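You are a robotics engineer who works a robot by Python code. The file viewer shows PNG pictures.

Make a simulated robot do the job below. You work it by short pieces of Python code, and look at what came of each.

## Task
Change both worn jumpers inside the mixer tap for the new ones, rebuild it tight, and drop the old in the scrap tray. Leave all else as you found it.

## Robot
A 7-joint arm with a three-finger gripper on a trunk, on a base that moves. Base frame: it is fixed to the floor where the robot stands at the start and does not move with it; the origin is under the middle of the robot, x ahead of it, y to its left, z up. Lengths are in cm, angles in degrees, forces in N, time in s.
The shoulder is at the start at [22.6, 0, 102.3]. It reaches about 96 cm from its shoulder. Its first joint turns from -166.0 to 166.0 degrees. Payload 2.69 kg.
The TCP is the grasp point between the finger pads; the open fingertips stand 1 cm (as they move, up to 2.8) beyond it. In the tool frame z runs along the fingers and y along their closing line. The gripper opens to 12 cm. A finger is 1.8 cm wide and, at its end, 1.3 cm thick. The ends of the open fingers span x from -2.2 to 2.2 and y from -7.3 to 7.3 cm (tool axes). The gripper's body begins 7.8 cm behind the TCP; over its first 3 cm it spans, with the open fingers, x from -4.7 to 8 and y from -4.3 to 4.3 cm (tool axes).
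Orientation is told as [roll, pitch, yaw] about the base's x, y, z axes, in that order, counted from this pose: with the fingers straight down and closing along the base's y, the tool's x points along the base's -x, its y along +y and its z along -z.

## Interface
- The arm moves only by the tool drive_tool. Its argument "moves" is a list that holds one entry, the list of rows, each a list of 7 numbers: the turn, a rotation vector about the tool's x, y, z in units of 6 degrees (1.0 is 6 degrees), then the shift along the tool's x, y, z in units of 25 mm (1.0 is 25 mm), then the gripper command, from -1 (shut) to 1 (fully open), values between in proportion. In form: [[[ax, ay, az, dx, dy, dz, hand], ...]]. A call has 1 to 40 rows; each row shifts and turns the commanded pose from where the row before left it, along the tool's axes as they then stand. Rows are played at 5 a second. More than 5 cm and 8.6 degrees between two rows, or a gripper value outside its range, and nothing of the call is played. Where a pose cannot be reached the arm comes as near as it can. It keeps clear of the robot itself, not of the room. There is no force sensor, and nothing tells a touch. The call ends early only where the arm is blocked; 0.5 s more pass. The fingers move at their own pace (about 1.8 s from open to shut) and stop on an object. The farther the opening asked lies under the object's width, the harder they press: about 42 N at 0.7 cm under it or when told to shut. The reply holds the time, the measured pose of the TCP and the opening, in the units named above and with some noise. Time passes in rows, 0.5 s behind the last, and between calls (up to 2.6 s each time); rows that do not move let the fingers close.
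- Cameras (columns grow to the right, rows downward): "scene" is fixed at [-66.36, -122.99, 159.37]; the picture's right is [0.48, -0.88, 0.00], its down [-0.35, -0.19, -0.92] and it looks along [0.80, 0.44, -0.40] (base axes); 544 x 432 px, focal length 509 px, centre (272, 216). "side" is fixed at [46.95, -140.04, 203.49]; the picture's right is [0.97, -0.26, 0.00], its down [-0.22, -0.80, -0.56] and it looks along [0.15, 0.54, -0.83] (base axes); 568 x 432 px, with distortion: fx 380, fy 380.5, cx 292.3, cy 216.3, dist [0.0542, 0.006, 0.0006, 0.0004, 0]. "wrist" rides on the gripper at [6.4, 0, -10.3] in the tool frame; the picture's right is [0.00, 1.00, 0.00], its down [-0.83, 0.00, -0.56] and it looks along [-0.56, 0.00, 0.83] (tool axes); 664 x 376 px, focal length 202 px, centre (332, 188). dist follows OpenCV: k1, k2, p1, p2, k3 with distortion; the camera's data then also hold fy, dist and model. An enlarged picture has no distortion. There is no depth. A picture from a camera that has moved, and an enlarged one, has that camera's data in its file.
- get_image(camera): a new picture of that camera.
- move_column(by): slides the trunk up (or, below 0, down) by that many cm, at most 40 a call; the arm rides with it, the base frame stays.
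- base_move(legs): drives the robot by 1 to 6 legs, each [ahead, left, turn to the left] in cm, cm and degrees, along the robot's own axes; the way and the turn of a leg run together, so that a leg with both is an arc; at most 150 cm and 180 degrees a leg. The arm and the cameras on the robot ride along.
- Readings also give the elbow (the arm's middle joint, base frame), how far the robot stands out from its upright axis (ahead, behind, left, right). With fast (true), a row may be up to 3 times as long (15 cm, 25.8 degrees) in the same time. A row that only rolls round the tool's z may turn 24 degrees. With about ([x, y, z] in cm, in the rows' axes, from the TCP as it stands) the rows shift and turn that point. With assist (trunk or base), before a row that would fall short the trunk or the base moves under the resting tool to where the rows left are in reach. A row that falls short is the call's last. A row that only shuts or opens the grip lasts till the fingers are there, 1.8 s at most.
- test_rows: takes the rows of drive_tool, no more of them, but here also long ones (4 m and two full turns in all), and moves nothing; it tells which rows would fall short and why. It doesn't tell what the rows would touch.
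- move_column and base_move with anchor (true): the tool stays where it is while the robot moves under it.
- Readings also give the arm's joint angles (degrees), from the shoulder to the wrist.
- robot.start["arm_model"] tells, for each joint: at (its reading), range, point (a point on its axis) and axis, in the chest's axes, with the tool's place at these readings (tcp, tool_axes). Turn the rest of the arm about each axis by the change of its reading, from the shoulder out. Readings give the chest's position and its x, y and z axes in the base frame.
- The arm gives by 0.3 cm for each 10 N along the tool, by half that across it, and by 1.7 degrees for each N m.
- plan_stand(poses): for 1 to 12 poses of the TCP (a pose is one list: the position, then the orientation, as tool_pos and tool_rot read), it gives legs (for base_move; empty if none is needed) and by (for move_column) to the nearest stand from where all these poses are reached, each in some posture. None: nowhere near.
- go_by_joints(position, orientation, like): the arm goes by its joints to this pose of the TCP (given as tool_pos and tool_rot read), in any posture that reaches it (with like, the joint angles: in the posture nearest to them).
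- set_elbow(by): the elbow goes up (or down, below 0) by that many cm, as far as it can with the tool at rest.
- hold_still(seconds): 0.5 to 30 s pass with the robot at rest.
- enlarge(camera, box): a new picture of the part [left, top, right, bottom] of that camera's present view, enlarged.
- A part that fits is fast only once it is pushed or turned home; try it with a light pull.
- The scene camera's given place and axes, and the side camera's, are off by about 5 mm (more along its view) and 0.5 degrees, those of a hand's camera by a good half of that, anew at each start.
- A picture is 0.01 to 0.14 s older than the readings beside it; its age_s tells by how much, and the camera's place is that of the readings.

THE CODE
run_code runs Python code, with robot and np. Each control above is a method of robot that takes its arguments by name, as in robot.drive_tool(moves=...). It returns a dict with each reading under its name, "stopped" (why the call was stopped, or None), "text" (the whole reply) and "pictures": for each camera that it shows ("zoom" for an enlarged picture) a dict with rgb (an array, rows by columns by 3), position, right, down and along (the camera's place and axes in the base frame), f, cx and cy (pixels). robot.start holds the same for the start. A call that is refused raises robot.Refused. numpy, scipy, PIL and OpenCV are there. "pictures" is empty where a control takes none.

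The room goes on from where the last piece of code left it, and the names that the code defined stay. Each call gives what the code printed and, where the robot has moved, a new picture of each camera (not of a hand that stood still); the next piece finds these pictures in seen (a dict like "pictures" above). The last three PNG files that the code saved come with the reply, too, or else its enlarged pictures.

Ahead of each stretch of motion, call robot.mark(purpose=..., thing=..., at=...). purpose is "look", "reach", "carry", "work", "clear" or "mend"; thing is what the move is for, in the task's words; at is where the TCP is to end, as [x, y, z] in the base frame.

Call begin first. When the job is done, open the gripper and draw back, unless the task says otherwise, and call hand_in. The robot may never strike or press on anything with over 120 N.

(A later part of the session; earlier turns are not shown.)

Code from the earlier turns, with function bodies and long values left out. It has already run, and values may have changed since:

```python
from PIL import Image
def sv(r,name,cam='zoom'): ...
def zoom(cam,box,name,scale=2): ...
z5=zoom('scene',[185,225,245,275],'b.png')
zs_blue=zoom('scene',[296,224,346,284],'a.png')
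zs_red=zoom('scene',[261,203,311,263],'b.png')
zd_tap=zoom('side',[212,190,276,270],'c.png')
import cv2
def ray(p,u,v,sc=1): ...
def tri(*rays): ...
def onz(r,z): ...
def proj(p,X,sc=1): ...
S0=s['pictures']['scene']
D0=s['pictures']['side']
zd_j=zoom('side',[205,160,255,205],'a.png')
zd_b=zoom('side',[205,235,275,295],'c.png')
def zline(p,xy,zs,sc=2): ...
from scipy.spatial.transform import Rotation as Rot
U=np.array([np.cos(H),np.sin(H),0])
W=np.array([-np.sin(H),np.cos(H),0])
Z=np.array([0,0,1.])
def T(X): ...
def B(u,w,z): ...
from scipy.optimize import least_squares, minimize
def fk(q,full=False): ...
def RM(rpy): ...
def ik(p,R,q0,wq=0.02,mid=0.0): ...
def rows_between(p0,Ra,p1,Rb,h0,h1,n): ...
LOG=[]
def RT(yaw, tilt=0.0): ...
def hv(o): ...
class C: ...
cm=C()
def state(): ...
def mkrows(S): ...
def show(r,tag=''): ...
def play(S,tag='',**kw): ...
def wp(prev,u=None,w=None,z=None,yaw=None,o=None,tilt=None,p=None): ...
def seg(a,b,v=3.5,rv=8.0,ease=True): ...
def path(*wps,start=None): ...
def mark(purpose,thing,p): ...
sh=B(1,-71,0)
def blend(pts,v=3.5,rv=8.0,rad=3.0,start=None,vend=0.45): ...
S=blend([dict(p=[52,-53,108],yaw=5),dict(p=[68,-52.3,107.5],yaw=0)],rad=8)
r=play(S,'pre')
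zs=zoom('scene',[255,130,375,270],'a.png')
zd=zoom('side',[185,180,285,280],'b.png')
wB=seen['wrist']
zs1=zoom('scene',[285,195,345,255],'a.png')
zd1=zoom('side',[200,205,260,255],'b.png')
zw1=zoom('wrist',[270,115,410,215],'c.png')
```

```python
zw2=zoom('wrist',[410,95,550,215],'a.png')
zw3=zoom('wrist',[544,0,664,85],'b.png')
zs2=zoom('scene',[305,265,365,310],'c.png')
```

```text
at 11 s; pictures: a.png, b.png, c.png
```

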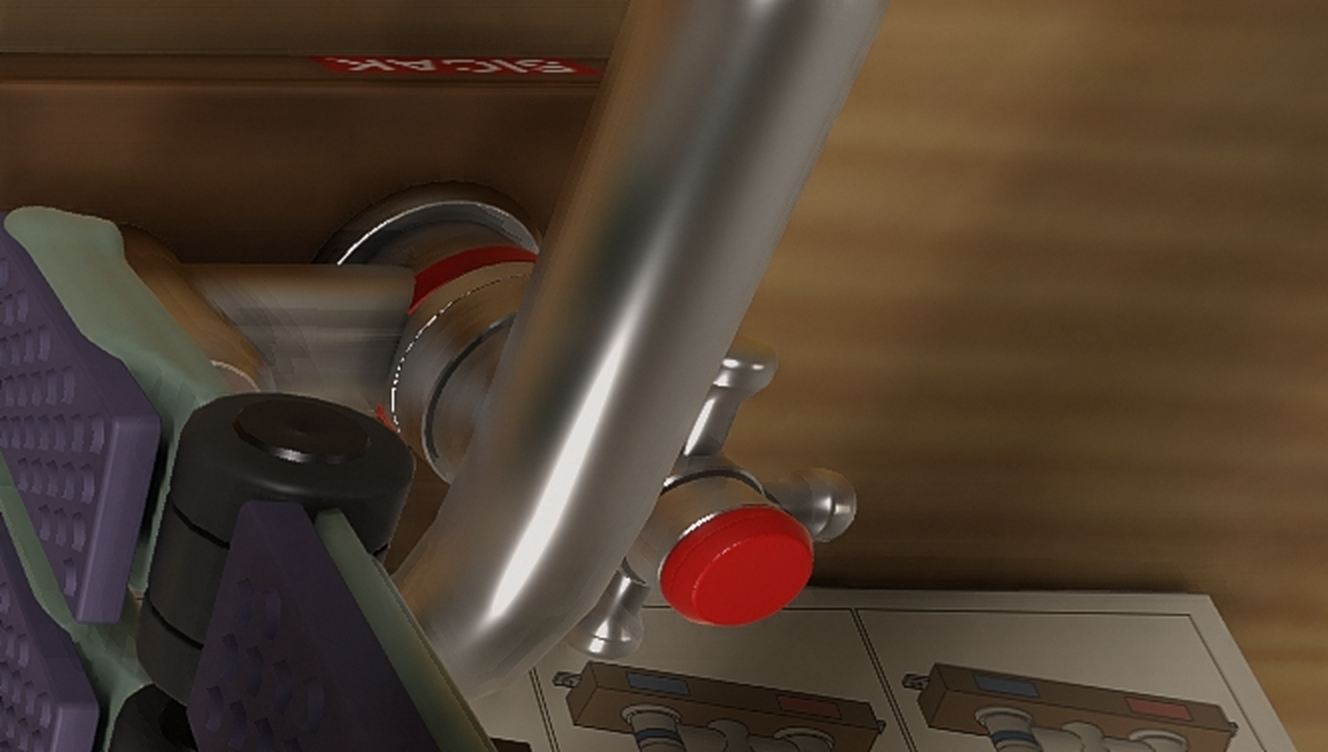

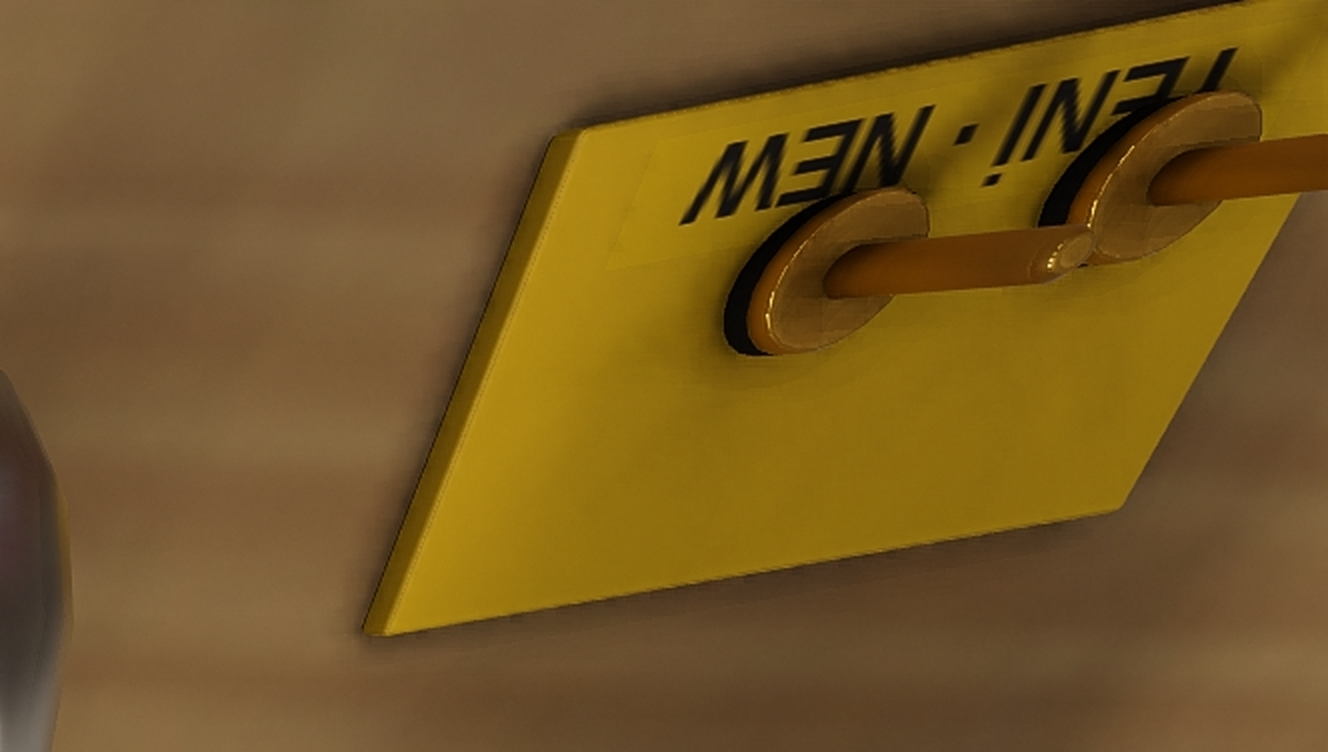

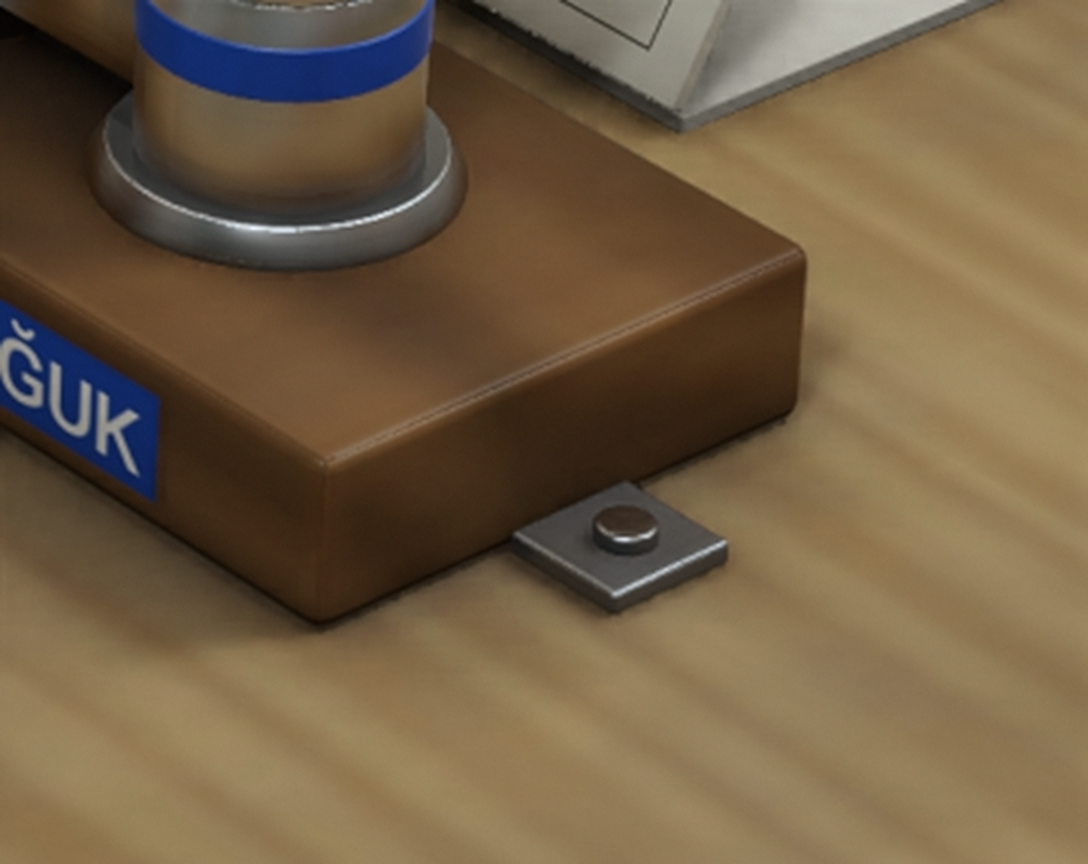

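```python
MT=np.array([U,W,Z])  # base -> table
def camT(p): return MT@np.array(p['position']), MT@np.array([p['right'],p['down'],p['along']]).T
def nrm(p,u,v,sc=2):
    u=(u+0.5)/sc-0.5;v=(v+0.5)/sc-0.5
    if p.get('dist') is not None:
        K=np.array([[p['f'],0,p['cx']],[0,p.get('fy',p['f']),p['cy']],[0,0,1.]])
        return cv2.undistortPoints(np.array([[[u,v]]],float),K,np.array(p['dist'],float))[0,0]
    return np.array([(u-p['cx'])/p['f'],(v-p['cy'])/p.get('fy',p['f'])])
def orth(R): u,_,v=np.linalg.svd(R);return u@v
FIX={'S':camT(S0),'D':camT(D0)}
FIX={k:(a,orth(b)) for k,(a,b) in FIX.items()}
# nominal wrist mount from the readings
def toolT(lg): return lg['p'],MT@RM(lg['r']['tool_rot'])
p_,R_=toolT(LOG[-1]);cp,cR=camT(wB)
print('mount',R_.T@(cp-p_),(R_.T@cR).round(4))
WM_p=np.array([6.4,0,-10.3]);a_=np.arctan2(0.556,0.8311)
WM_R=np.array([[0,1,0],[-np.cos(a_),0,-np.sin(a_)],[-np.sin(a_),0,np.cos(a_)]]).T
STOP={}
def addstop(name,lg=None,wc=0.6):
    lg=lg or LOG[-1];c=lg['cmd']
    STOP[name]=(wc*c[:3]+(1-wc)*lg['p'],Rot.from_rotvec(np.radians(lg['dR']*(1-wc))).as_matrix()@MT@RT(c[3],c[5]))
addstop('B')
OBS=[]
def ob(cam,p,pt,u,v,stop=None,sig=1.5,sc=2): OBS.append((cam,nrm(p,u,v,sc),pt,stop,sig/sc/p['f']))
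# finger points: ('f',x code,side,tip/top,opening key)
ob('S',zs1,('f','Ao',1,'tip'),310,434,'B',2);ob('S',zs1,('f','Ai',1,'tip'),389,412,'B',2);ob('S',zs1,('f','Bi',1,'tip'),420,400,'B',2);ob('S',zs1,('f','Bo',1,'tip'),497,378,'B',2)
ob('S',zs1,('f','Ao',1,'top'),308,186,'B',3);ob('S',zs1,('f','Ai',1,'top'),388,167,'B',3);ob('S',zs1,('f','Bi',1,'top'),419,150,'B',3);ob('S',zs1,('f','Bo',1,'top'),499,133,'B',3)
ob('D',zd1,('f','Bi',1,'tip'),438,364,'B',2);ob('D',zd1,('f','Bo',1,'tip'),533,376,'B',2);ob('D',zd1,('f','Ai',1,'tip'),391,357,'B',2)
for k,sd,t,u,v in [('Ao',1,'tip',900,107),('Ai',1,'tip',878,303),('Bi',1,'tip',867,384),('Bo',1,'tip',850,545),('T+',-1,'tip',376,250),('T-',-1,'tip',389,428),('Ao',1,'top',1058,348),('Ai',1,'top',1015,597),('Bi',1,'top',995,695),('T+',-1,'top',260,535),('T-',-1,'top',288,740)]:
    ob('W',zw1,('f',k,sd,t),u,v,'B',5)
ob('S',zs1,'capB',644,565);ob('D',zd1,'capB',689,575);ob('W',zw1,'capB',689,537,'B',2)
ob('S',zs_blue,'capB',557,147);ob('D',zd_tap,'capB',491,524)
ob('D',zd_tap,'capR',599,113);ob('W',zw2,'capR',751,574,'B',2);ob('S',zs_red,'capR',550,189,sig=4)
ob('S',zs2,'bolt',625,521);ob('D',zd_b,'bolt',521,648);ob('W',zw1,'bolt',288,162,'B',2)
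ob('S',z5,'J1t',409,263);ob('D',zd_j,'J1t',459,221)
ob('S',z5,'J2t',564,319);ob('D',zd_j,'J2t',466,360);ob('W',zw3,'J2t',1071,251,'B',4)
ob('S',z5,'J1d',417,384,sig=2);ob('D',zd_j,'J1d',478,301,sig=2);ob('W',zw3,'J1d',1172,176,'B',6)
ob('S',z5,'J2d',570,440,sig=2);ob('D',zd_j,'J2d',484,440,sig=2);ob('W',zw3,'J2d',848,269,'B',6)
for i,(a,b,c) in enumerate([((251,405),(406,227),None),((497,296),(689,221),None),((866,466),(664,597),(388,635)),((620,583),(369,600),(583,130))]):
    ob('S',z5,f'Y{i}',*a,sig=2);ob('D',zd_j,f'Y{i}',*b,sig=2)
    if c: ob('W',zw3,f'Y{i}',*c,'B',5)
ob('S',zs2,'tab1',614,594,sig=2);ob('D',zd_b,'tab1',465,686,sig=2);ob('W',zw1,'tab1',240,103,'B',2)
ob('S',zs2,'tab2',727,543,sig=2);ob('D',zd_b,'tab2',566,698,sig=2);ob('W',zw1,'tab2',253,211,'B',2)
SOL={}
def solve(verbose=True):
    names=sorted({o[2] for o in OBS if isinstance(o[2],str)});stops=list(STOP)
    x0=np.zeros(18+6*len(stops)+3*len(names)+4);i0=18+6*len(stops)
    for i,n in enumerate(names):
        x0[i0+3*i:i0+3*i+3]=SOL.get(n,[70,-45,92])
    x0[-4:]=[2.6,-1.3,0.85,1.3]
    def unpack(x):
        cams={}
        for j,k in enumerate('SD'):
            cams[k]=(FIX[k][0]+x[6*j:6*j+3],Rot.from_rotvec(np.radians(x[6*j+3:6*j+6])).as_matrix()@FIX[k][1])
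        wm=(WM_p+x[12:15],Rot.from_rotvec(np.radians(x[15:18])).as_matrix()@WM_R)
        st={k:(STOP[k][0]+x[18+6*j:21+6*j],Rot.from_rotvec(np.radians(x[21+6*j:24+6*j])).as_matrix()@STOP[k][1]) for j,k in enumerate(stops)}
        return cams,wm,st,{n:x[i0+3*i:i0+3*i+3] for i,n in enumerate(names)}
    def f(x):
        cams,wm,st,P=unpack(x);zt,zp,hw,xc=x[-4:];res=[]
        for cam,xy,pt,stop,sg in OBS:
            if isinstance(pt,str): X=P[pt]
            else:
                xx={'Ao':xc+hw,'Ai':xc-hw,'Bi':-xc+hw,'Bo':-xc-hw,'T+':hw,'T-':-hw}[pt[1]]
                X=st[stop][0]+st[stop][1]@np.array([xx,pt[2]*2.21,zt if pt[3]=='tip' else zp])
            if cam=='W': cp=st[stop][0]+st[stop][1]@wm[0];cR=st[stop][1]@wm[1]
            else: cp,cR=cams[cam]
            Y=cR.T@(X-cp);res+=list((Y[:2]/Y[2]-xy)/sg)
        pr=np.r_[[.6]*3,[.5]*3,[.6]*3,[.5]*3,[.25]*3,[.3]*3,([.06]*3+[.12]*3)*len(stops)]
        return np.r_[res,x[:i0]/pr,(hw-.87)/.05,(xc-1.3)/.05]
    r=least_squares(f,x0,loss='soft_l1',f_scale=2.0)
    cams,wm,st,P=unpack(r.x);SOL.update(P);SOL['cams']=cams;SOL['wm']=wm;SOL['st']=st
    cov=np.linalg.inv(r.jac.T@r.jac);sd=np.sqrt(np.diag(cov))
    if verbose:
        print('S',r.x[:6],'D',r.x[6:12],'Wm',r.x[12:18],sd[12:18]);print('finger',r.x[-4:],sd[-4:])
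        for j,k in enumerate(stops): print('stop',k,r.x[18+6*j:24+6*j])
        for i,n in enumerate(names): print(n,P[n],sd[i0+3*i:i0+3*i+3])
        e=f(r.x)[:2*len(OBS)].reshape(-1,2)
        print('rms',np.sqrt((e**2).mean()),[(OBS[i][0],OBS[i][2],e[i].round(1)) for i in range(len(OBS)) if np.abs(e[i]).max()>2])
solve()
```

```text
mount [  6.35   0.16 -10.26] [[ 0.01 -0.83 -0.56]
 [ 1.    0.    0.  ]
 [-0.   -0.56  0.83]]
S [1.29 0.36 0.18 0.27 0.4  0.07] D [-0.34  0.16 -0.8   0.45  0.07 -0.21] Wm [-0.57 -0.38 -0.08 -0.49  0.66 -0.49] [0.05 0.05 0.24 0.19 0.2  0.2 ]
finger [ 2.04 -2.65  0.87  1.28] [0.26 0.25 0.01 0.01]
stop B [-0.01 -0.01  0.   -0.03 -0.06 -0.02]
J1d [ 58.34 -16.1   88.04] [0.14 0.23 0.38]
J1t [ 58.32 -16.1   90.46] [0.14 0.23 0.37]
J2d [ 59.33 -19.64  88.04] [0.14 0.21 0.37]
J2t [ 59.34 -19.62  90.42] [0.13 0.21 0.36]
Y0 [ 56.19 -13.87  87.43] [0.15 0.25 0.39]
Y1 [ 61.94 -12.86  87.4 ] [0.15 0.25 0.39]
Y2 [ 63.61 -22.5   87.3 ] [0.13 0.2  0.37]
Y3 [ 57.85 -23.52  87.36] [0.13 0.19 0.36]
bolt [ 72.61 -58.89  87.35] [0.1  0.1  0.31]
capB [ 72.71 -51.38 101.45] [0.07 0.07 0.28]
capR [ 72.69 -36.63 101.49] [0.09 0.11 0.3 ]
tab1 [ 71.5  -59.82  87.02] [0.11 0.1  0.31]
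tab2 [ 73.81 -59.8   86.97] [0.11 0.1  0.31]
rms 1.0382992089310368 [('S', ('f', 'Bo', 1, 'tip'), array([-1.3, -2.2])), ('S', ('f', 'Ao', 1, 'top'), array([2.1, 1.5])), ('S', ('f', 'Bi', 1, 'top'), array([2.2, 1.6])), ('W', ('f', 'Ai', 1, 'top'), array([-2.7,  0.9])), ('W', ('f', 'Bi', 1, 'top'), array([-2.5,  1.7])), ('W', ('f', 'T+', -1, 'top'), array([4.7, 0.4])), ('W', ('f', 'T-', -1, 'top'), array([4.7, 3.4]))]
at 11 s; pictures: none, as the robot has not moved
```

```python
def cam_of(cam,stop=None):
    if cam=='W':
        p,R=SOL['st'][stop] if stop in SOL['st'] else STOP[stop]
        return p+R@SOL['wm'][0],R@SOL['wm'][1]
    return SOL['cams'][cam]
def rayc(cam,p,u,v,stop=None,sc=2):
    cp,cR=cam_of(cam,stop);d=cR@np.r_[nrm(p,u,v,sc),1];return cp,d/np.linalg.norm(d)
def prj(cam,p,X,stop=None,sc=2):
    cp,cR=cam_of(cam,stop);Y=(np.atleast_2d(X)-cp)@cR
    uv=np.c_[p['f']*Y[:,0]/Y[:,2]+p['cx'],p.get('fy',p['f'])*Y[:,1]/Y[:,2]+p['cy']]
    return (uv+0.5)*sc-0.5
def axis_z(p,c,u,v,rad=0,cam='S'):
    o,d=rayc(cam,p,u,v);dh=d[:2]/np.linalg.norm(d[:2])
    t=((np.array(c[:2])-o[:2])@dh-rad)/np.linalg.norm(d[:2]);X=o+t*d
    return X[2],(X[:2]-c[:2])@np.array([dh[1],-dh[0]])
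def width(p,c,u0,u1,v,cam='S'):
    a=axis_z(p,c,u0,v,0,cam);b=axis_z(p,c,u1,v,0,cam);return round(b[1]-a[1],2),round((a[1]+b[1])/2,2)
cB=SOL['capB'];cR_=SOL['capR']
for n,(u0,u1,v) in dict(blue=(501,613,168),cap=(498,610,215),hub=(489,620,250),cover=(441,655,400),body=(426,661,480),flange=(386,685,712)).items(): print(n,width(zs_blue,cB,u0,u1,v))
for n,(u,v,rad) in dict(top=(557,147,0),blue_low=(556,196,1.02),cap_bot=(554,243,1.02),hub_top=(554,251,1.2),hub_bot=(551,335,1.2),cover_top=(549,372,1.75),cover_bot=(544,506,1.97),ring=(541,575,2.2),flange=(535,787,2.8)).items(): print(n,np.round(axis_z(zs_blue,cB,u,v,rad),2))
for a,b in [((445,303),(414,553)),((652,313),(482,642)),((661,222),(588,576)),((455,208),(519,491))]:
    print('ball',tri(rayc('S',zs_blue,*a),rayc('D',zd_tap,*b)))
print('ball dia',width(zs_blue,cB,414,478,303))
print('spout top',axis_z(zs_red,np.array([69.5,-44]),660,75,0), axis_z(zs_red,np.array([64,-44]),450,140,0))
print('spout end',tri(rayc('S',zs_red,342,480),rayc('D',zd_tap,190,272)))
print('table',tri(rayc('S',zs2,321,626),rayc('D',zd_b,331,581)),tri(rayc('S',zs2,796,415),rayc('D',zd_b,745,632)))
for a,b in [((352,295),(88,205)),((408,347),(137,240))]:
    X,e=tri(rayc('S',zs,*a),rayc('D',zd,*b));print('cam',SOL['st']['B'][1].T@(X-SOL['st']['B'][0]),e)
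```

```text
blue (np.float64(2.03), np.float64(0.02))
cap (np.float64(2.04), np.float64(-0.0))
hub (np.float64(2.39), np.float64(0.03))
cover (np.float64(3.93), np.float64(0.0))
body (np.float64(4.34), np.float64(-0.03))
flange (np.float64(5.6), np.float64(-0.04))
top [101.44   0.01]
blue_low [100.95   0.02]
cap_bot [100.     0.02]
hub_top [99.93  0.02]
hub_bot [98.22  0.02]
cover_top [97.75  0.01]
cover_bot [95.1 -0. ]
ring [93.79 -0.01]
flange [89.65  0.01]
ball (array([ 70.09, -51.34,  99.09]), [0.02, 0.02])
ball (array([ 72.72, -53.98,  99.11]), [0.02, 0.02])
ball (array([ 75.31, -51.47,  99.18]), [0.05, 0.05])
ball (array([ 72.65, -48.84,  99.22]), [0.05, 0.05])
ball dia (np.float64(1.17), np.float64(-1.92))
spout top (np.float64(107.26081280938897), np.float64(-0.13072811561601197)) (np.float64(107.44780695042138), np.float64(0.3200320961484589))
spout end (array([ 61.83, -44.05, 101.37]), [0.02, 0.02])
table (array([ 67.81, -57.66,  86.88]), [0.0, 0.0]) (array([ 77.49, -57.53,  86.66]), [0.06, 0.06])
cam [  8.71  -0.64 -12.46] [0.64, 0.64]
cam [  7.11  -1.24 -10.67] [0.02, 0.02]
at 11 s; pictures: none, as the robot has not moved
```

```python
AXB=np.array([72.70,-51.39]);AXR=np.array([72.69,-36.63])
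S=blend([dict(p=[*AXB,105.2],yaw=-10,o=3.3),dict(z=102.4)],v=1.8,rad=1.5)
mark('reach','blue cap',S[-1])
r=play(S,'capB_pre');addstop('C')
def zs_at(X,name,half=30,cam='scene'):
    p=S0 if cam=='scene' else D0
    c=proj(p,B(*X));return zoom(cam,[int(c[0]-half),int(c[1]-half*0.79),int(c[0]+half),int(c[1]+half*0.79)],name)
def zw_tip(name='c.png'): return zoom('wrist',[277,120,397,188],name)
zs3=zs_at([*AXB,101],'a.png');zd3=zs_at([*AXB,101],'b.png',cam='side');zw4=zoom('wrist',[272,110,412,200],'c.png')
```

```text
capB_pre t=12.1 cmd=[ 72.7  -51.39 102.4  -10.     3.3    0.  ] err=[0.03 0.04 0.15] dR=[-0.25 -0.26 -0.  ] open=3.31 q=[-39.3, 110.3, 75.7, 86.5, 69.9, 104.3, 160.4] elbow=[ 41. -37. 116.] stop=None
at 12 s; pictures: scene, wrist, side, a.png, b.png, c.png
```

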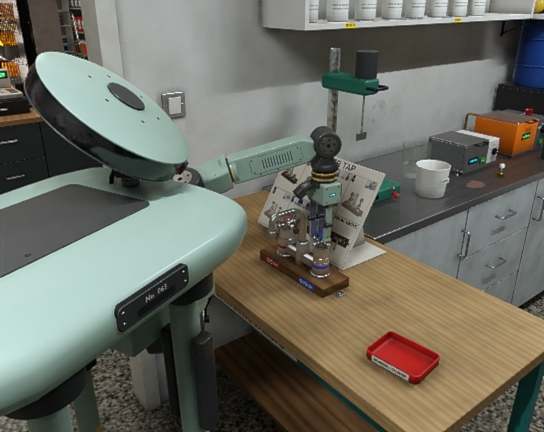

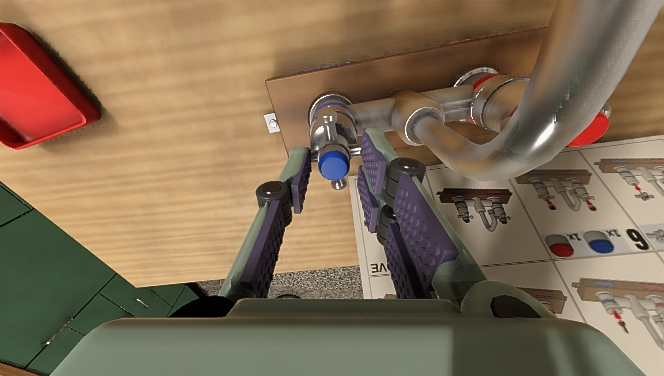

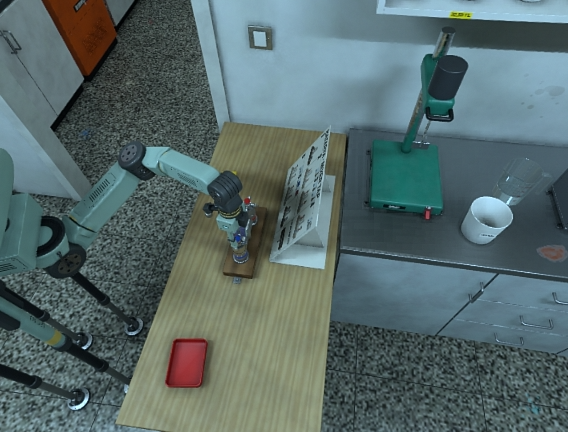

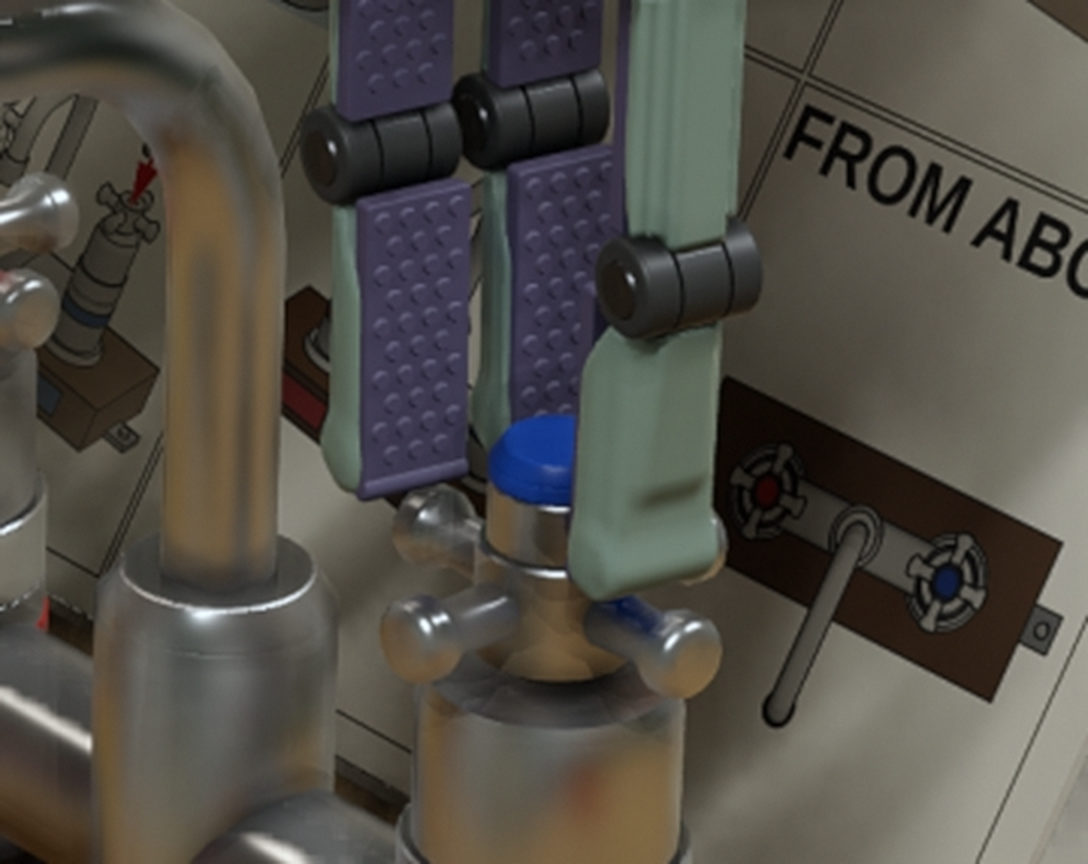

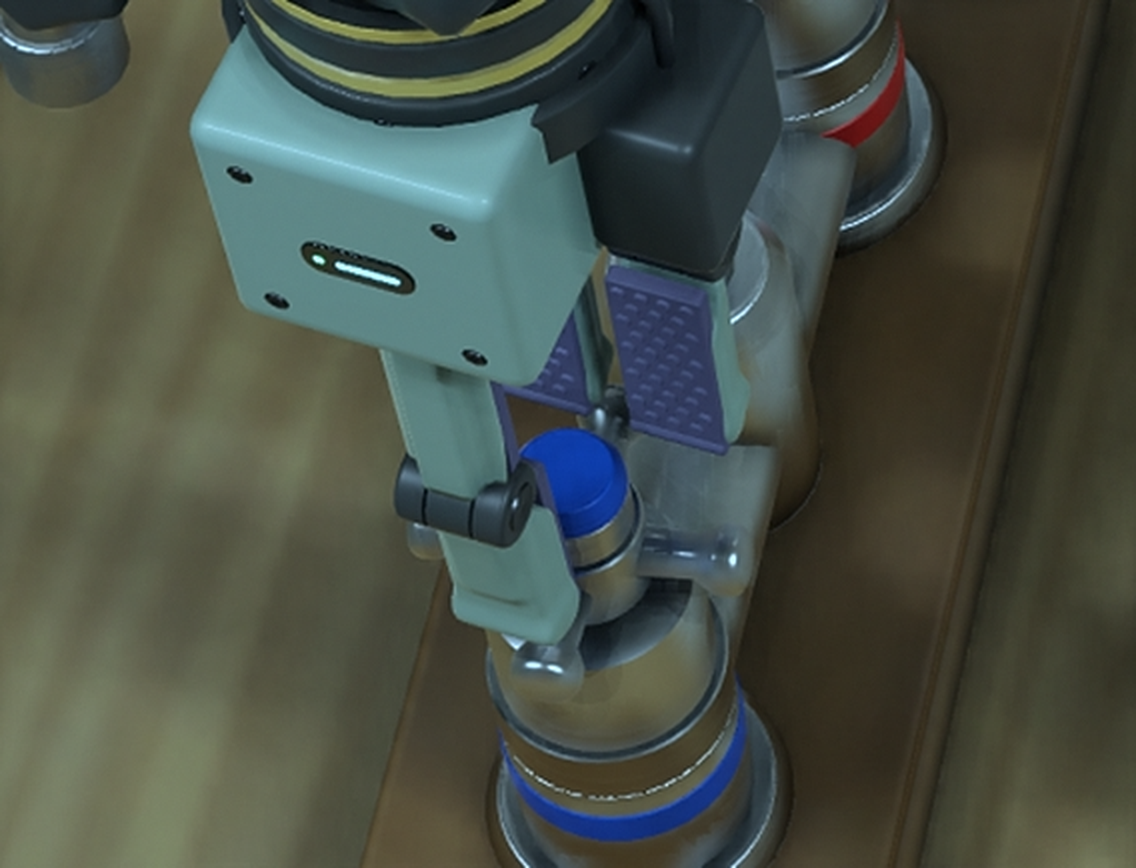

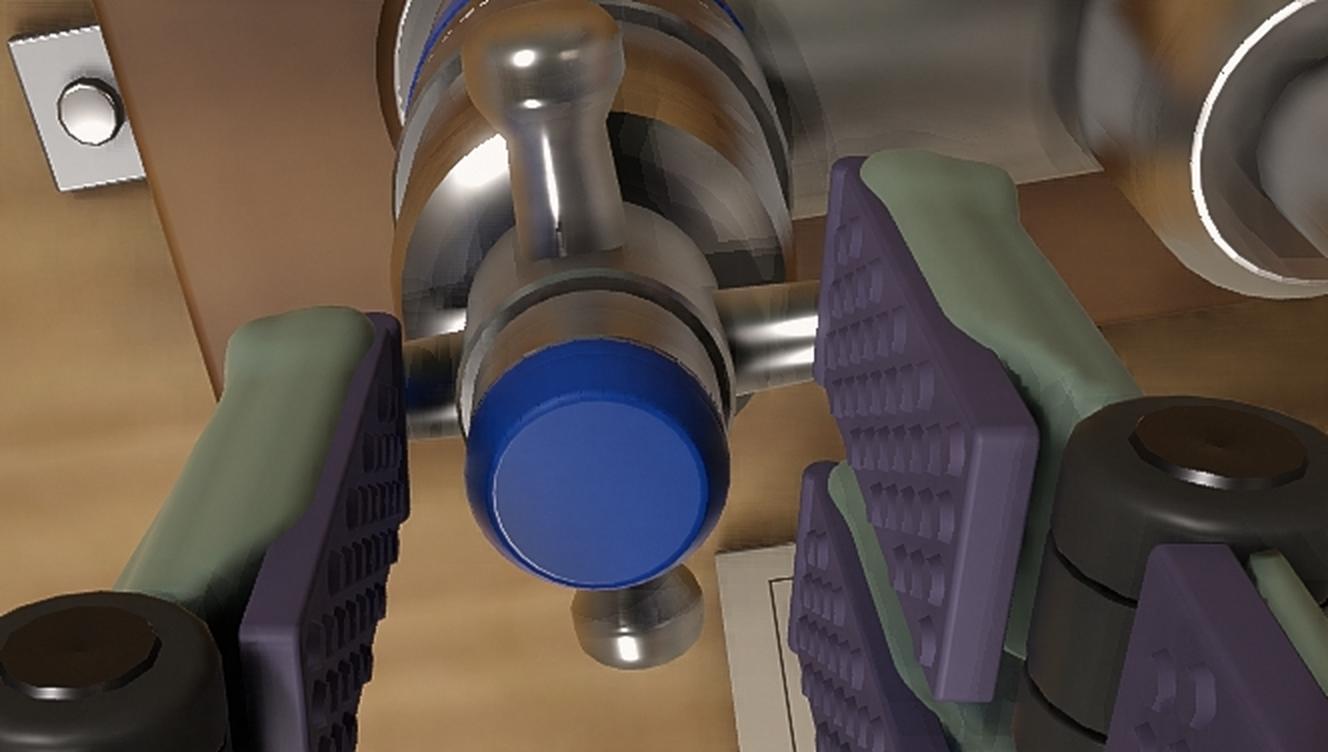

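```python
SOP={'B':4.42,'C':3.31}
def solve(verbose=True):
    names=sorted({o[2] for o in OBS if isinstance(o[2],str)});stops=list(STOP)
    x0=np.zeros(18+6*len(stops)+3*len(names)+6);i0=18+6*len(stops)
    for i,n in enumerate(names):
        x0[i0+3*i:i0+3*i+3]=SOL.get(n,[70,-45,92])
    x0[-6:]=[2.2,-2.5,0.85,1.3,0,0]
    def unpack(x):
        cams={}
        for j,k in enumerate('SD'):
            cams[k]=(FIX[k][0]+x[6*j:6*j+3],Rot.from_rotvec(np.radians(x[6*j+3:6*j+6])).as_matrix()@FIX[k][1])
        wm=(WM_p+x[12:15],Rot.from_rotvec(np.radians(x[15:18])).as_matrix()@WM_R)
        st={k:(STOP[k][0]+x[18+6*j:21+6*j],Rot.from_rotvec(np.radians(x[21+6*j:24+6*j])).as_matrix()@STOP[k][1]) for j,k in enumerate(stops)}
        return cams,wm,st,{n:x[i0+3*i:i0+3*i+3] for i,n in enumerate(names)}
    def f(x):
        cams,wm,st,P=unpack(x);zt,zp,hw,xc,dy1,dy2=x[-6:];res=[]
        for cam,xy,pt,stop,sg in OBS:
            if isinstance(pt,str): X=P[pt]
            else:
                xx={'Ao':xc+hw,'Ai':xc-hw,'Bi':-xc+hw,'Bo':-xc-hw,'T+':hw,'T-':-hw}[pt[1]]
                tip=pt[3]=='tip';dz=-((SOP[stop]-4.4)/2)**2/10
                X=st[stop][0]+st[stop][1]@np.array([xx,pt[2]*(SOP[stop]/2+(dy1 if tip else dy2)),dz+(zt if tip else zp)])
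            if cam=='W': cp=st[stop][0]+st[stop][1]@wm[0];cR=st[stop][1]@wm[1]
            else: cp,cR=cams[cam]
            Y=cR.T@(X-cp);res+=list((Y[:2]/Y[2]-xy)/sg)
        pr=np.r_[[.6]*3,[.5]*3,[.6]*3,[.5]*3,[.3]*3,[.3]*3,([.06]*3+[.15]*3)*len(stops)]
        return np.r_[res,x[:i0]/pr,(hw-.87)/.05,(xc-1.3)/.05,dy1/.1,dy2/.1]
    r=least_squares(f,x0,loss='soft_l1',f_scale=2.0)
    cams,wm,st,P=unpack(r.x);SOL.update(P);SOL['cams']=cams;SOL['wm']=wm;SOL['st']=st;SOL['fing']=r.x[-6:]
    cov=np.linalg.inv(r.jac.T@r.jac);sd=np.sqrt(np.diag(cov))
    if verbose:
        print('S',r.x[:6],'D',r.x[6:12],'Wm',r.x[12:18],sd[12:18]);print('finger',r.x[-6:],sd[-6:])
        for j,k in enumerate(stops): print('stop',k,r.x[18+6*j:24+6*j],st[k][0])
        for i,n in enumerate(names):
            if n[:3] in('cap','J1t','J2t','bol'): print(n,P[n],sd[i0+3*i:i0+3*i+3])
        e=f(r.x)[:2*len(OBS)].reshape(-1,2)
        print('rms',np.sqrt((e**2).mean()),[(OBS[i][0],OBS[i][2],OBS[i][3],e[i].round(1)) for i in range(len(OBS)) if np.abs(e[i]).max()>2.5])
for k,t,u,v in [('Ao','tip',363,498),('Ai','tip',465,474),('Ao','top',361,204),('Ai','top',468,183),('Bi','top',514,169)]: ob('S',zs3,('f',k,1,t),u,v,'C',3)
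for k,t,u,v in [('Bo','tip',725,453),('Bi','tip',630,432),('Ai','tip',587,413)]: ob('D',zd3,('f',k,1,t),u,v,'C',2.5)
for k,sd,t,u,v in [('Ao',1,'tip',836,159),('Ai',1,'tip',814,378),('Bi',1,'tip',806,466),('Bo',1,'tip',790,647),('T+',-1,'tip',399,317),('T-',-1,'tip',409,517),('Ao',1,'top',975,428),('Ai',1,'top',938,700),('T+',-1,'top',297,632)]:
    ob('W',zw4,('f',k,sd,t),u,v,'C',5)
ob('W',zw4,'capB',600,492,'C',3);ob('W',zw4,'bolt',89,112,'C',2);ob('W',zw4,'tab1',10,41,'C',2);ob('W',zw4,'tab2',60,190,'C',2)
solve()
p,R=SOL['st']['C'];print('cap in tool',R.T@(SOL['capB']-p))
```

```text
S [ 0.24 -0.04 -0.08  0.17  0.   -0.01] D [-0.18  0.05 -0.07  0.18  0.16 -0.45] Wm [-0.29 -0.26 -0.04 -0.05  0.19 -0.28] [0.05 0.03 0.28 0.14 0.16 0.16]
finger [ 2.34 -2.29  0.89  1.3   0.03  0.21] [0.29 0.29 0.01 0.01 0.02 0.02]
stop B [ 0.02 -0.03  0.03  0.02  0.1  -0.09] [ 68.   -52.32 107.6 ]
stop C [-0.02  0.03 -0.03 -0.07 -0.14  0.1 ] [ 72.69 -51.35 102.43]
J1t [ 58.41 -15.88  89.97] [0.12 0.21 0.38]
J2t [ 59.42 -19.44  89.95] [0.11 0.19 0.37]
bolt [ 72.63 -59.11  87.12] [0.07 0.07 0.33]
capB [ 72.76 -51.43 101.21] [0.05 0.05 0.3 ]
capR [ 72.79 -36.5  101.19] [0.08 0.1  0.32]
rms 0.5599107562933007 []
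cap in tool [-0.08 -0.07  1.23]
at 12 s; pictures: none, as the robot has not moved
```

```python
AXB=np.array([72.76,-51.45]);AXR=np.array([72.79,-36.5])
a=wp(state(),p=AXB);g=wp(a,o=1.0)
mark('work','blue cap',wp(g,z=102.9))
r=play([a,g,g],'gripcap')
zw5=zoom('wrist',[272,110,412,200],'a.png')
r=play([wp(g,z=102.65),wp(g,z=102.9)],'pull')
zs4=zs_at([*AXB,101],'b.png');zw6=zoom('wrist',[272,110,412,200],'c.png')
```

```text
gripcap t=13.3 cmd=[ 72.76 -51.45 102.4  -10.     1.     0.  ] err=[ 0.1  -0.05 -0.01] dR=[-0.37 -0.34 -0.1 ] open=2.02 q=[-39.1, 110.3, 75.7, 86.3, 69.9, 104.3, 160.4] elbow=[ 41. -37. 116.] stop=None
pull t=13.9 cmd=[ 72.76 -51.45 102.9  -10.     1.     0.  ] err=[ 0.1  -0.05 -0.51] dR=[-0.12 -0.08 -0.  ] open=2.02 q=[-39.0, 110.4, 75.7, 86.2, 69.8, 104.4, 160.3] elbow=[ 41. -37. 116.] stop=None
at 14 s; pictures: scene, wrist, side, a.png, b.png, c.png
```

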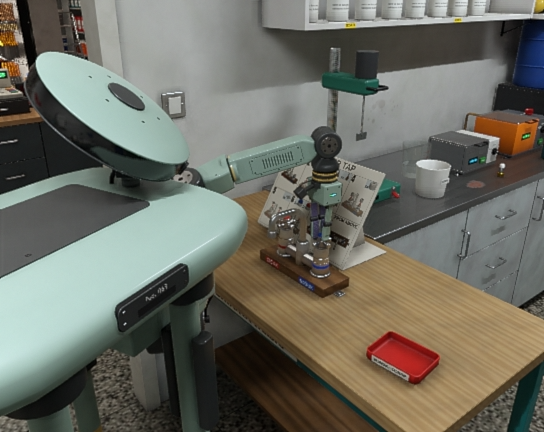

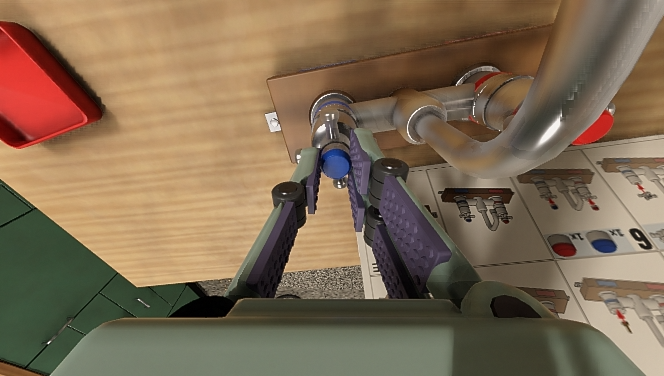

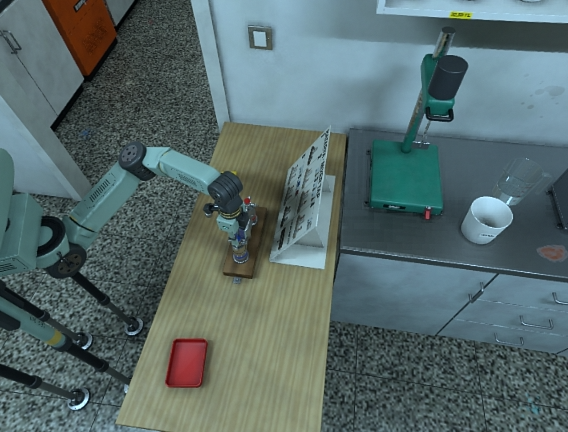

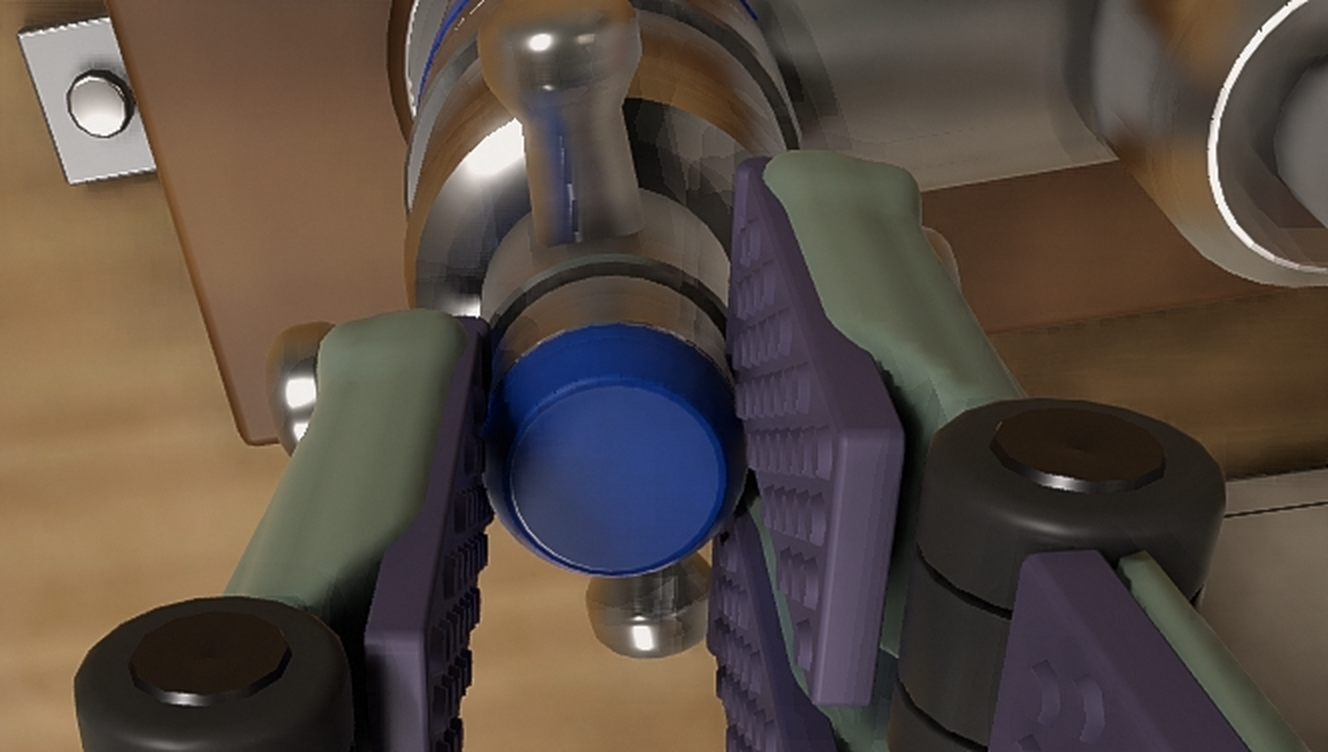

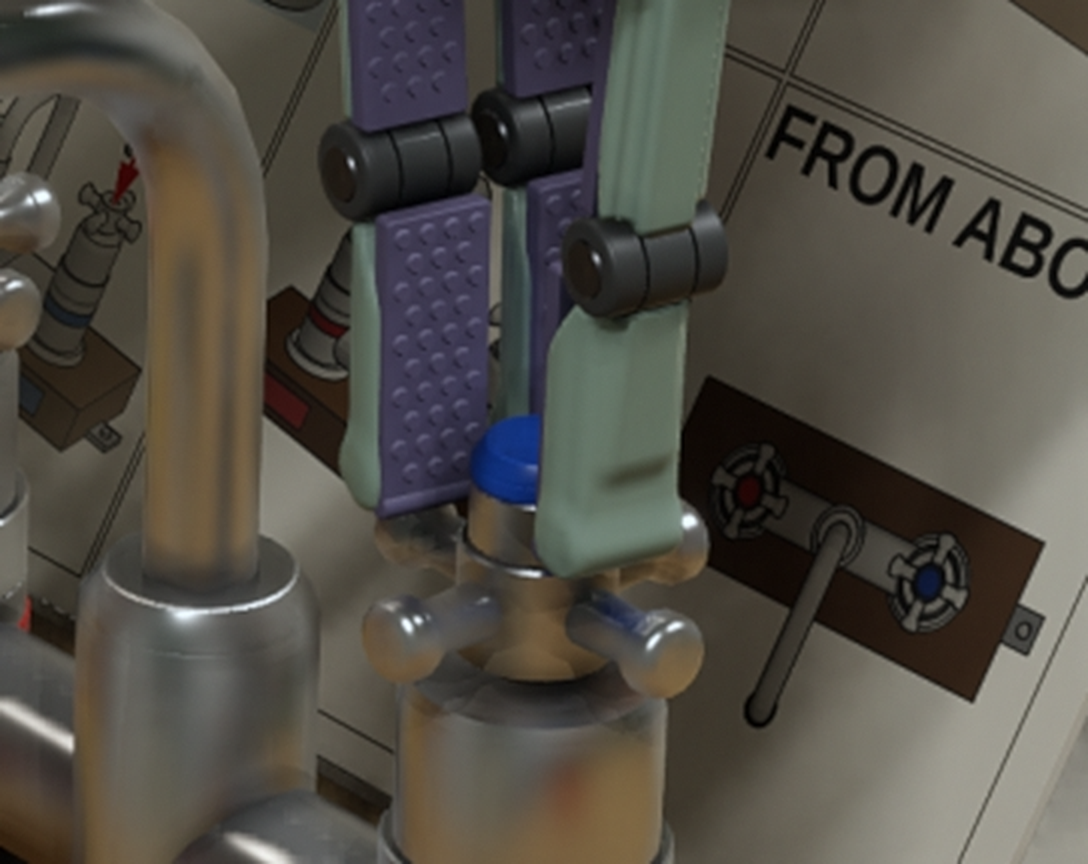

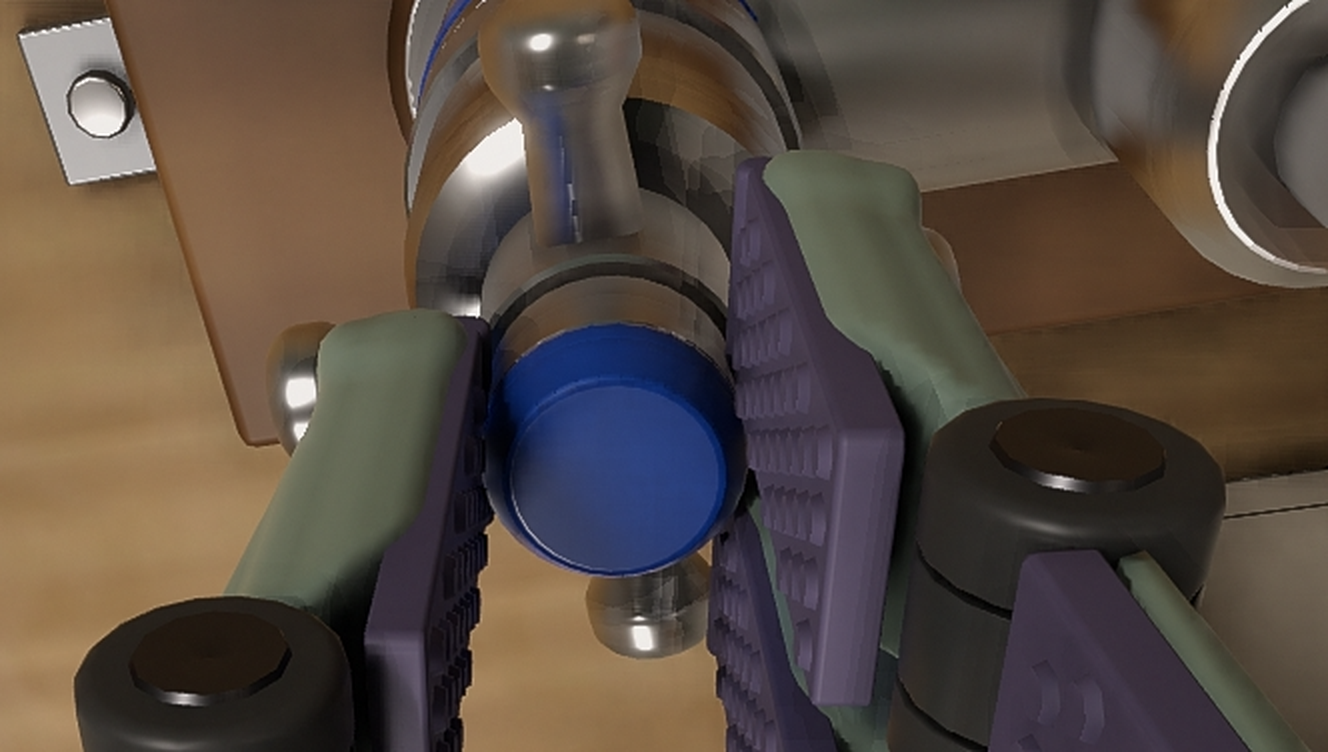

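```python
def turn(yaw,z=None,rate=20.0,start=None):
    a=state() if start is None else start;b=wp(a,yaw=yaw,z=z)
    return seg(a,b,rv=rate)
a=wp(state(),z=102.6)
S=[a]+turn(140,z=102.7,start=a)
mark('work','blue cap',S[-1])
try:
    r=play(S,'unscrew')
except robot.Refused as e: print('refused',e)
zs5=zs_at([*AXB,101],'a.png');zw7=zoom('wrist',[272,110,412,200],'b.png')
```

```text
unscrew t=16.4 cmd=[ 72.76 -51.45 102.7  140.     1.     0.  ] err=[-0.02  0.21 -0.13] dR=[ 0.01 -0.14  0.4 ] open=1.97 q=[-40.0, 114.9, 80.3, 86.3, 65.5, 100.3, 11.7] elbow=[ 40. -38. 118.] stop=None
at 16 s; pictures: scene, wrist, side, a.png, b.png
```

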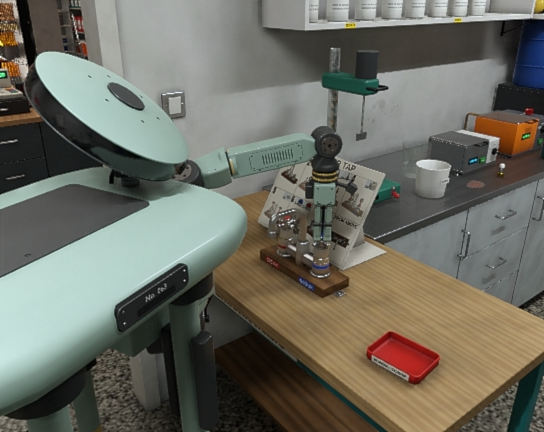

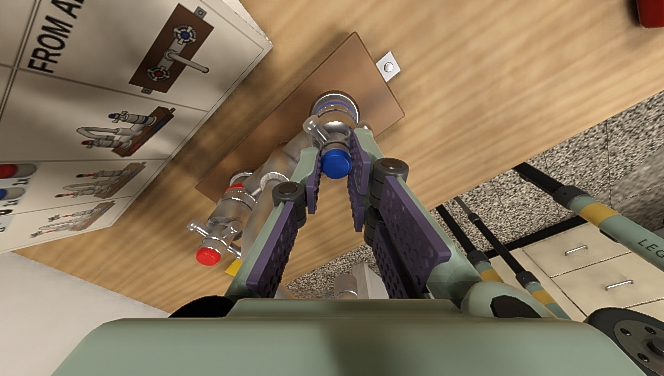

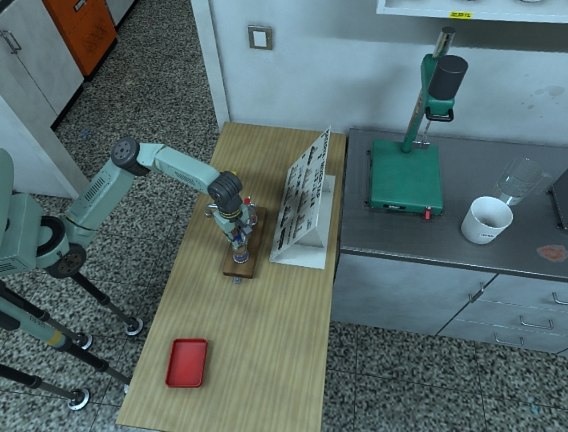

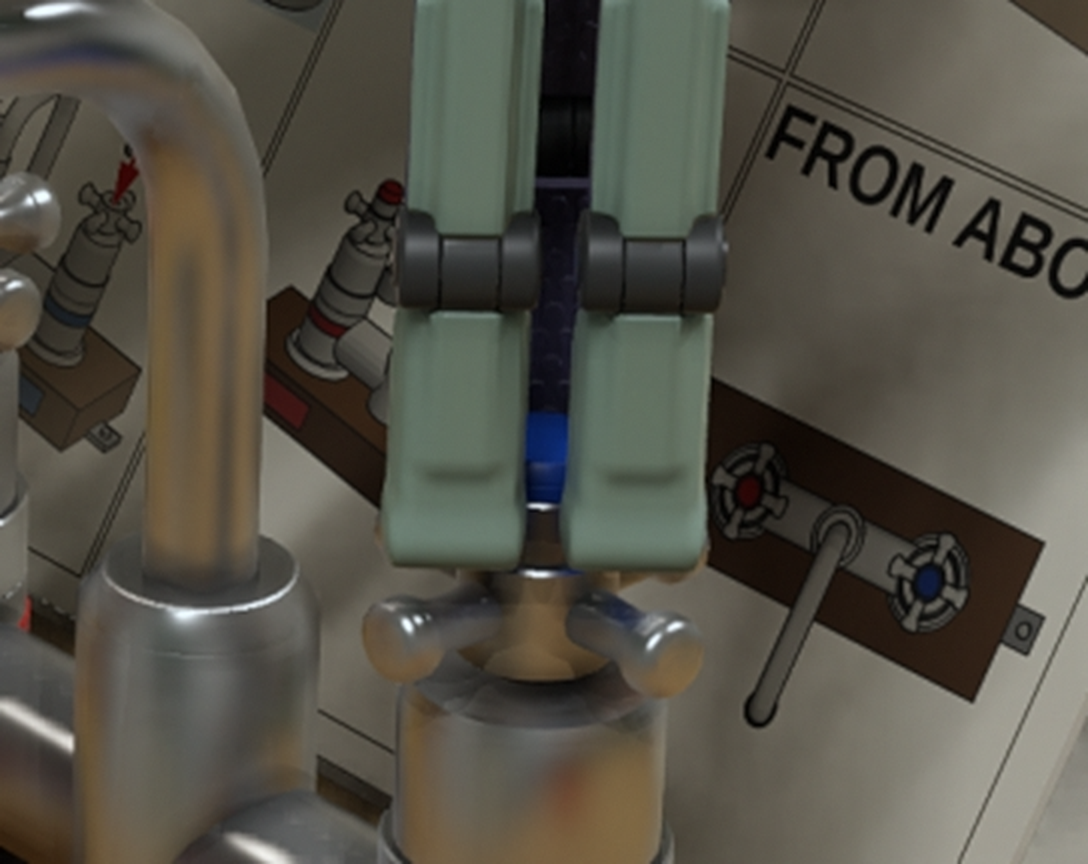

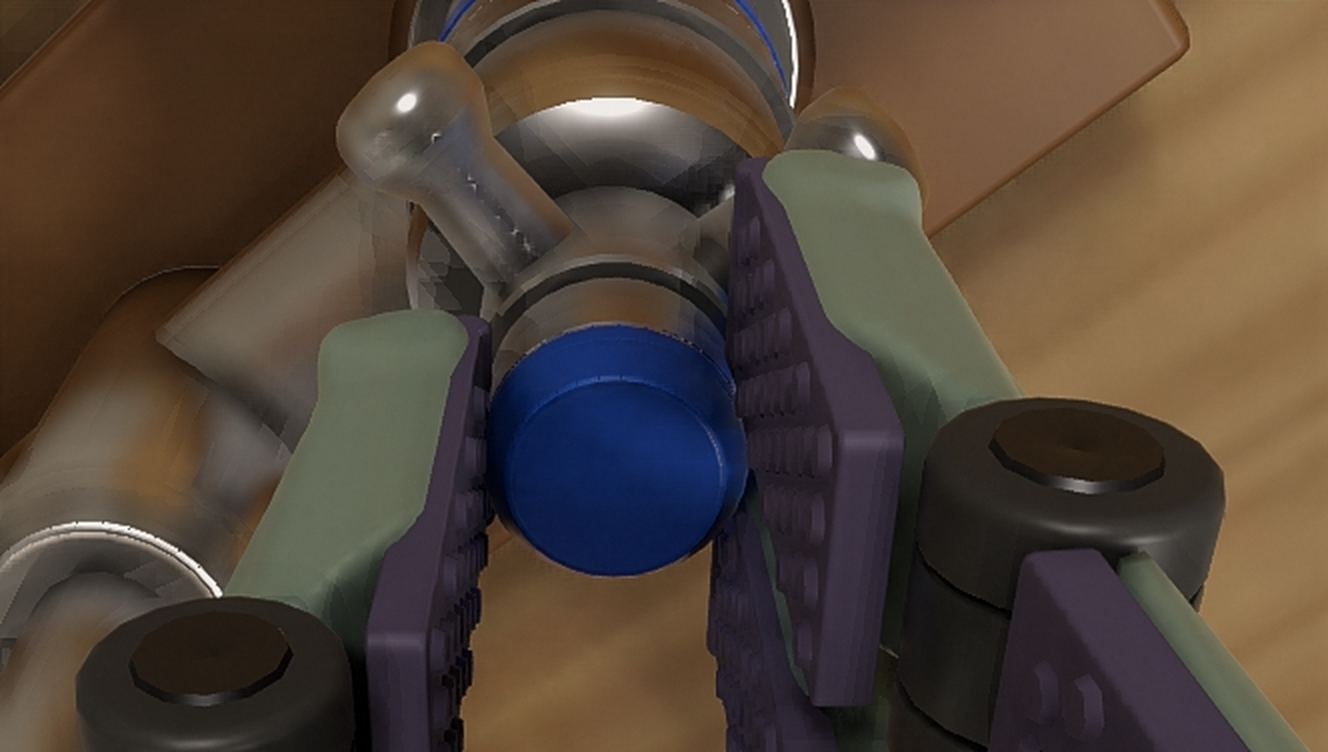

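```python
def crop(p,box,sc=2,k=4):
    im=Image.fromarray(p['rgb']);b=[x/sc for x in box]
    return im.resize((int((box[2]-box[0])/sc*k),int((box[3]-box[1])/sc*k)),Image.BICUBIC,box=b)
def side_by(ims,name):
    Wd=sum(i.width for i in ims)+4*(len(ims)-1);Hh=max(i.height for i in ims);o=Image.new('RGB',(Wd,Hh),'white');x=0
    for i in ims:o.paste(i,(x,0));x+=i.width+4
    o.save(name)
side_by([crop(zs4,(480,390,600,610),k=8),crop(zs5,(480,390,600,610),k=8)],'a.png')
side_by([crop(zw6,(520,170,720,430),k=6),crop(zw7,(520,170,720,430),k=6)],'b.png')
for z in (zs4,zs5):
    c=z['rgb'][200:215,266:269].astype(float).mean(1);print((c[:,2]-c[:,0]).round(0))
```

```text
[ 17.  16.  16.  15.  16.  22.  38.  62.  84.  97. 103. 104. 104. 104. 104.]
[ 7.  7.  7.  9. 15. 27. 43. 57. 65. 69. 70. 72. 74. 77. 79.]
at 16 s; pictures: a.png, b.png
```

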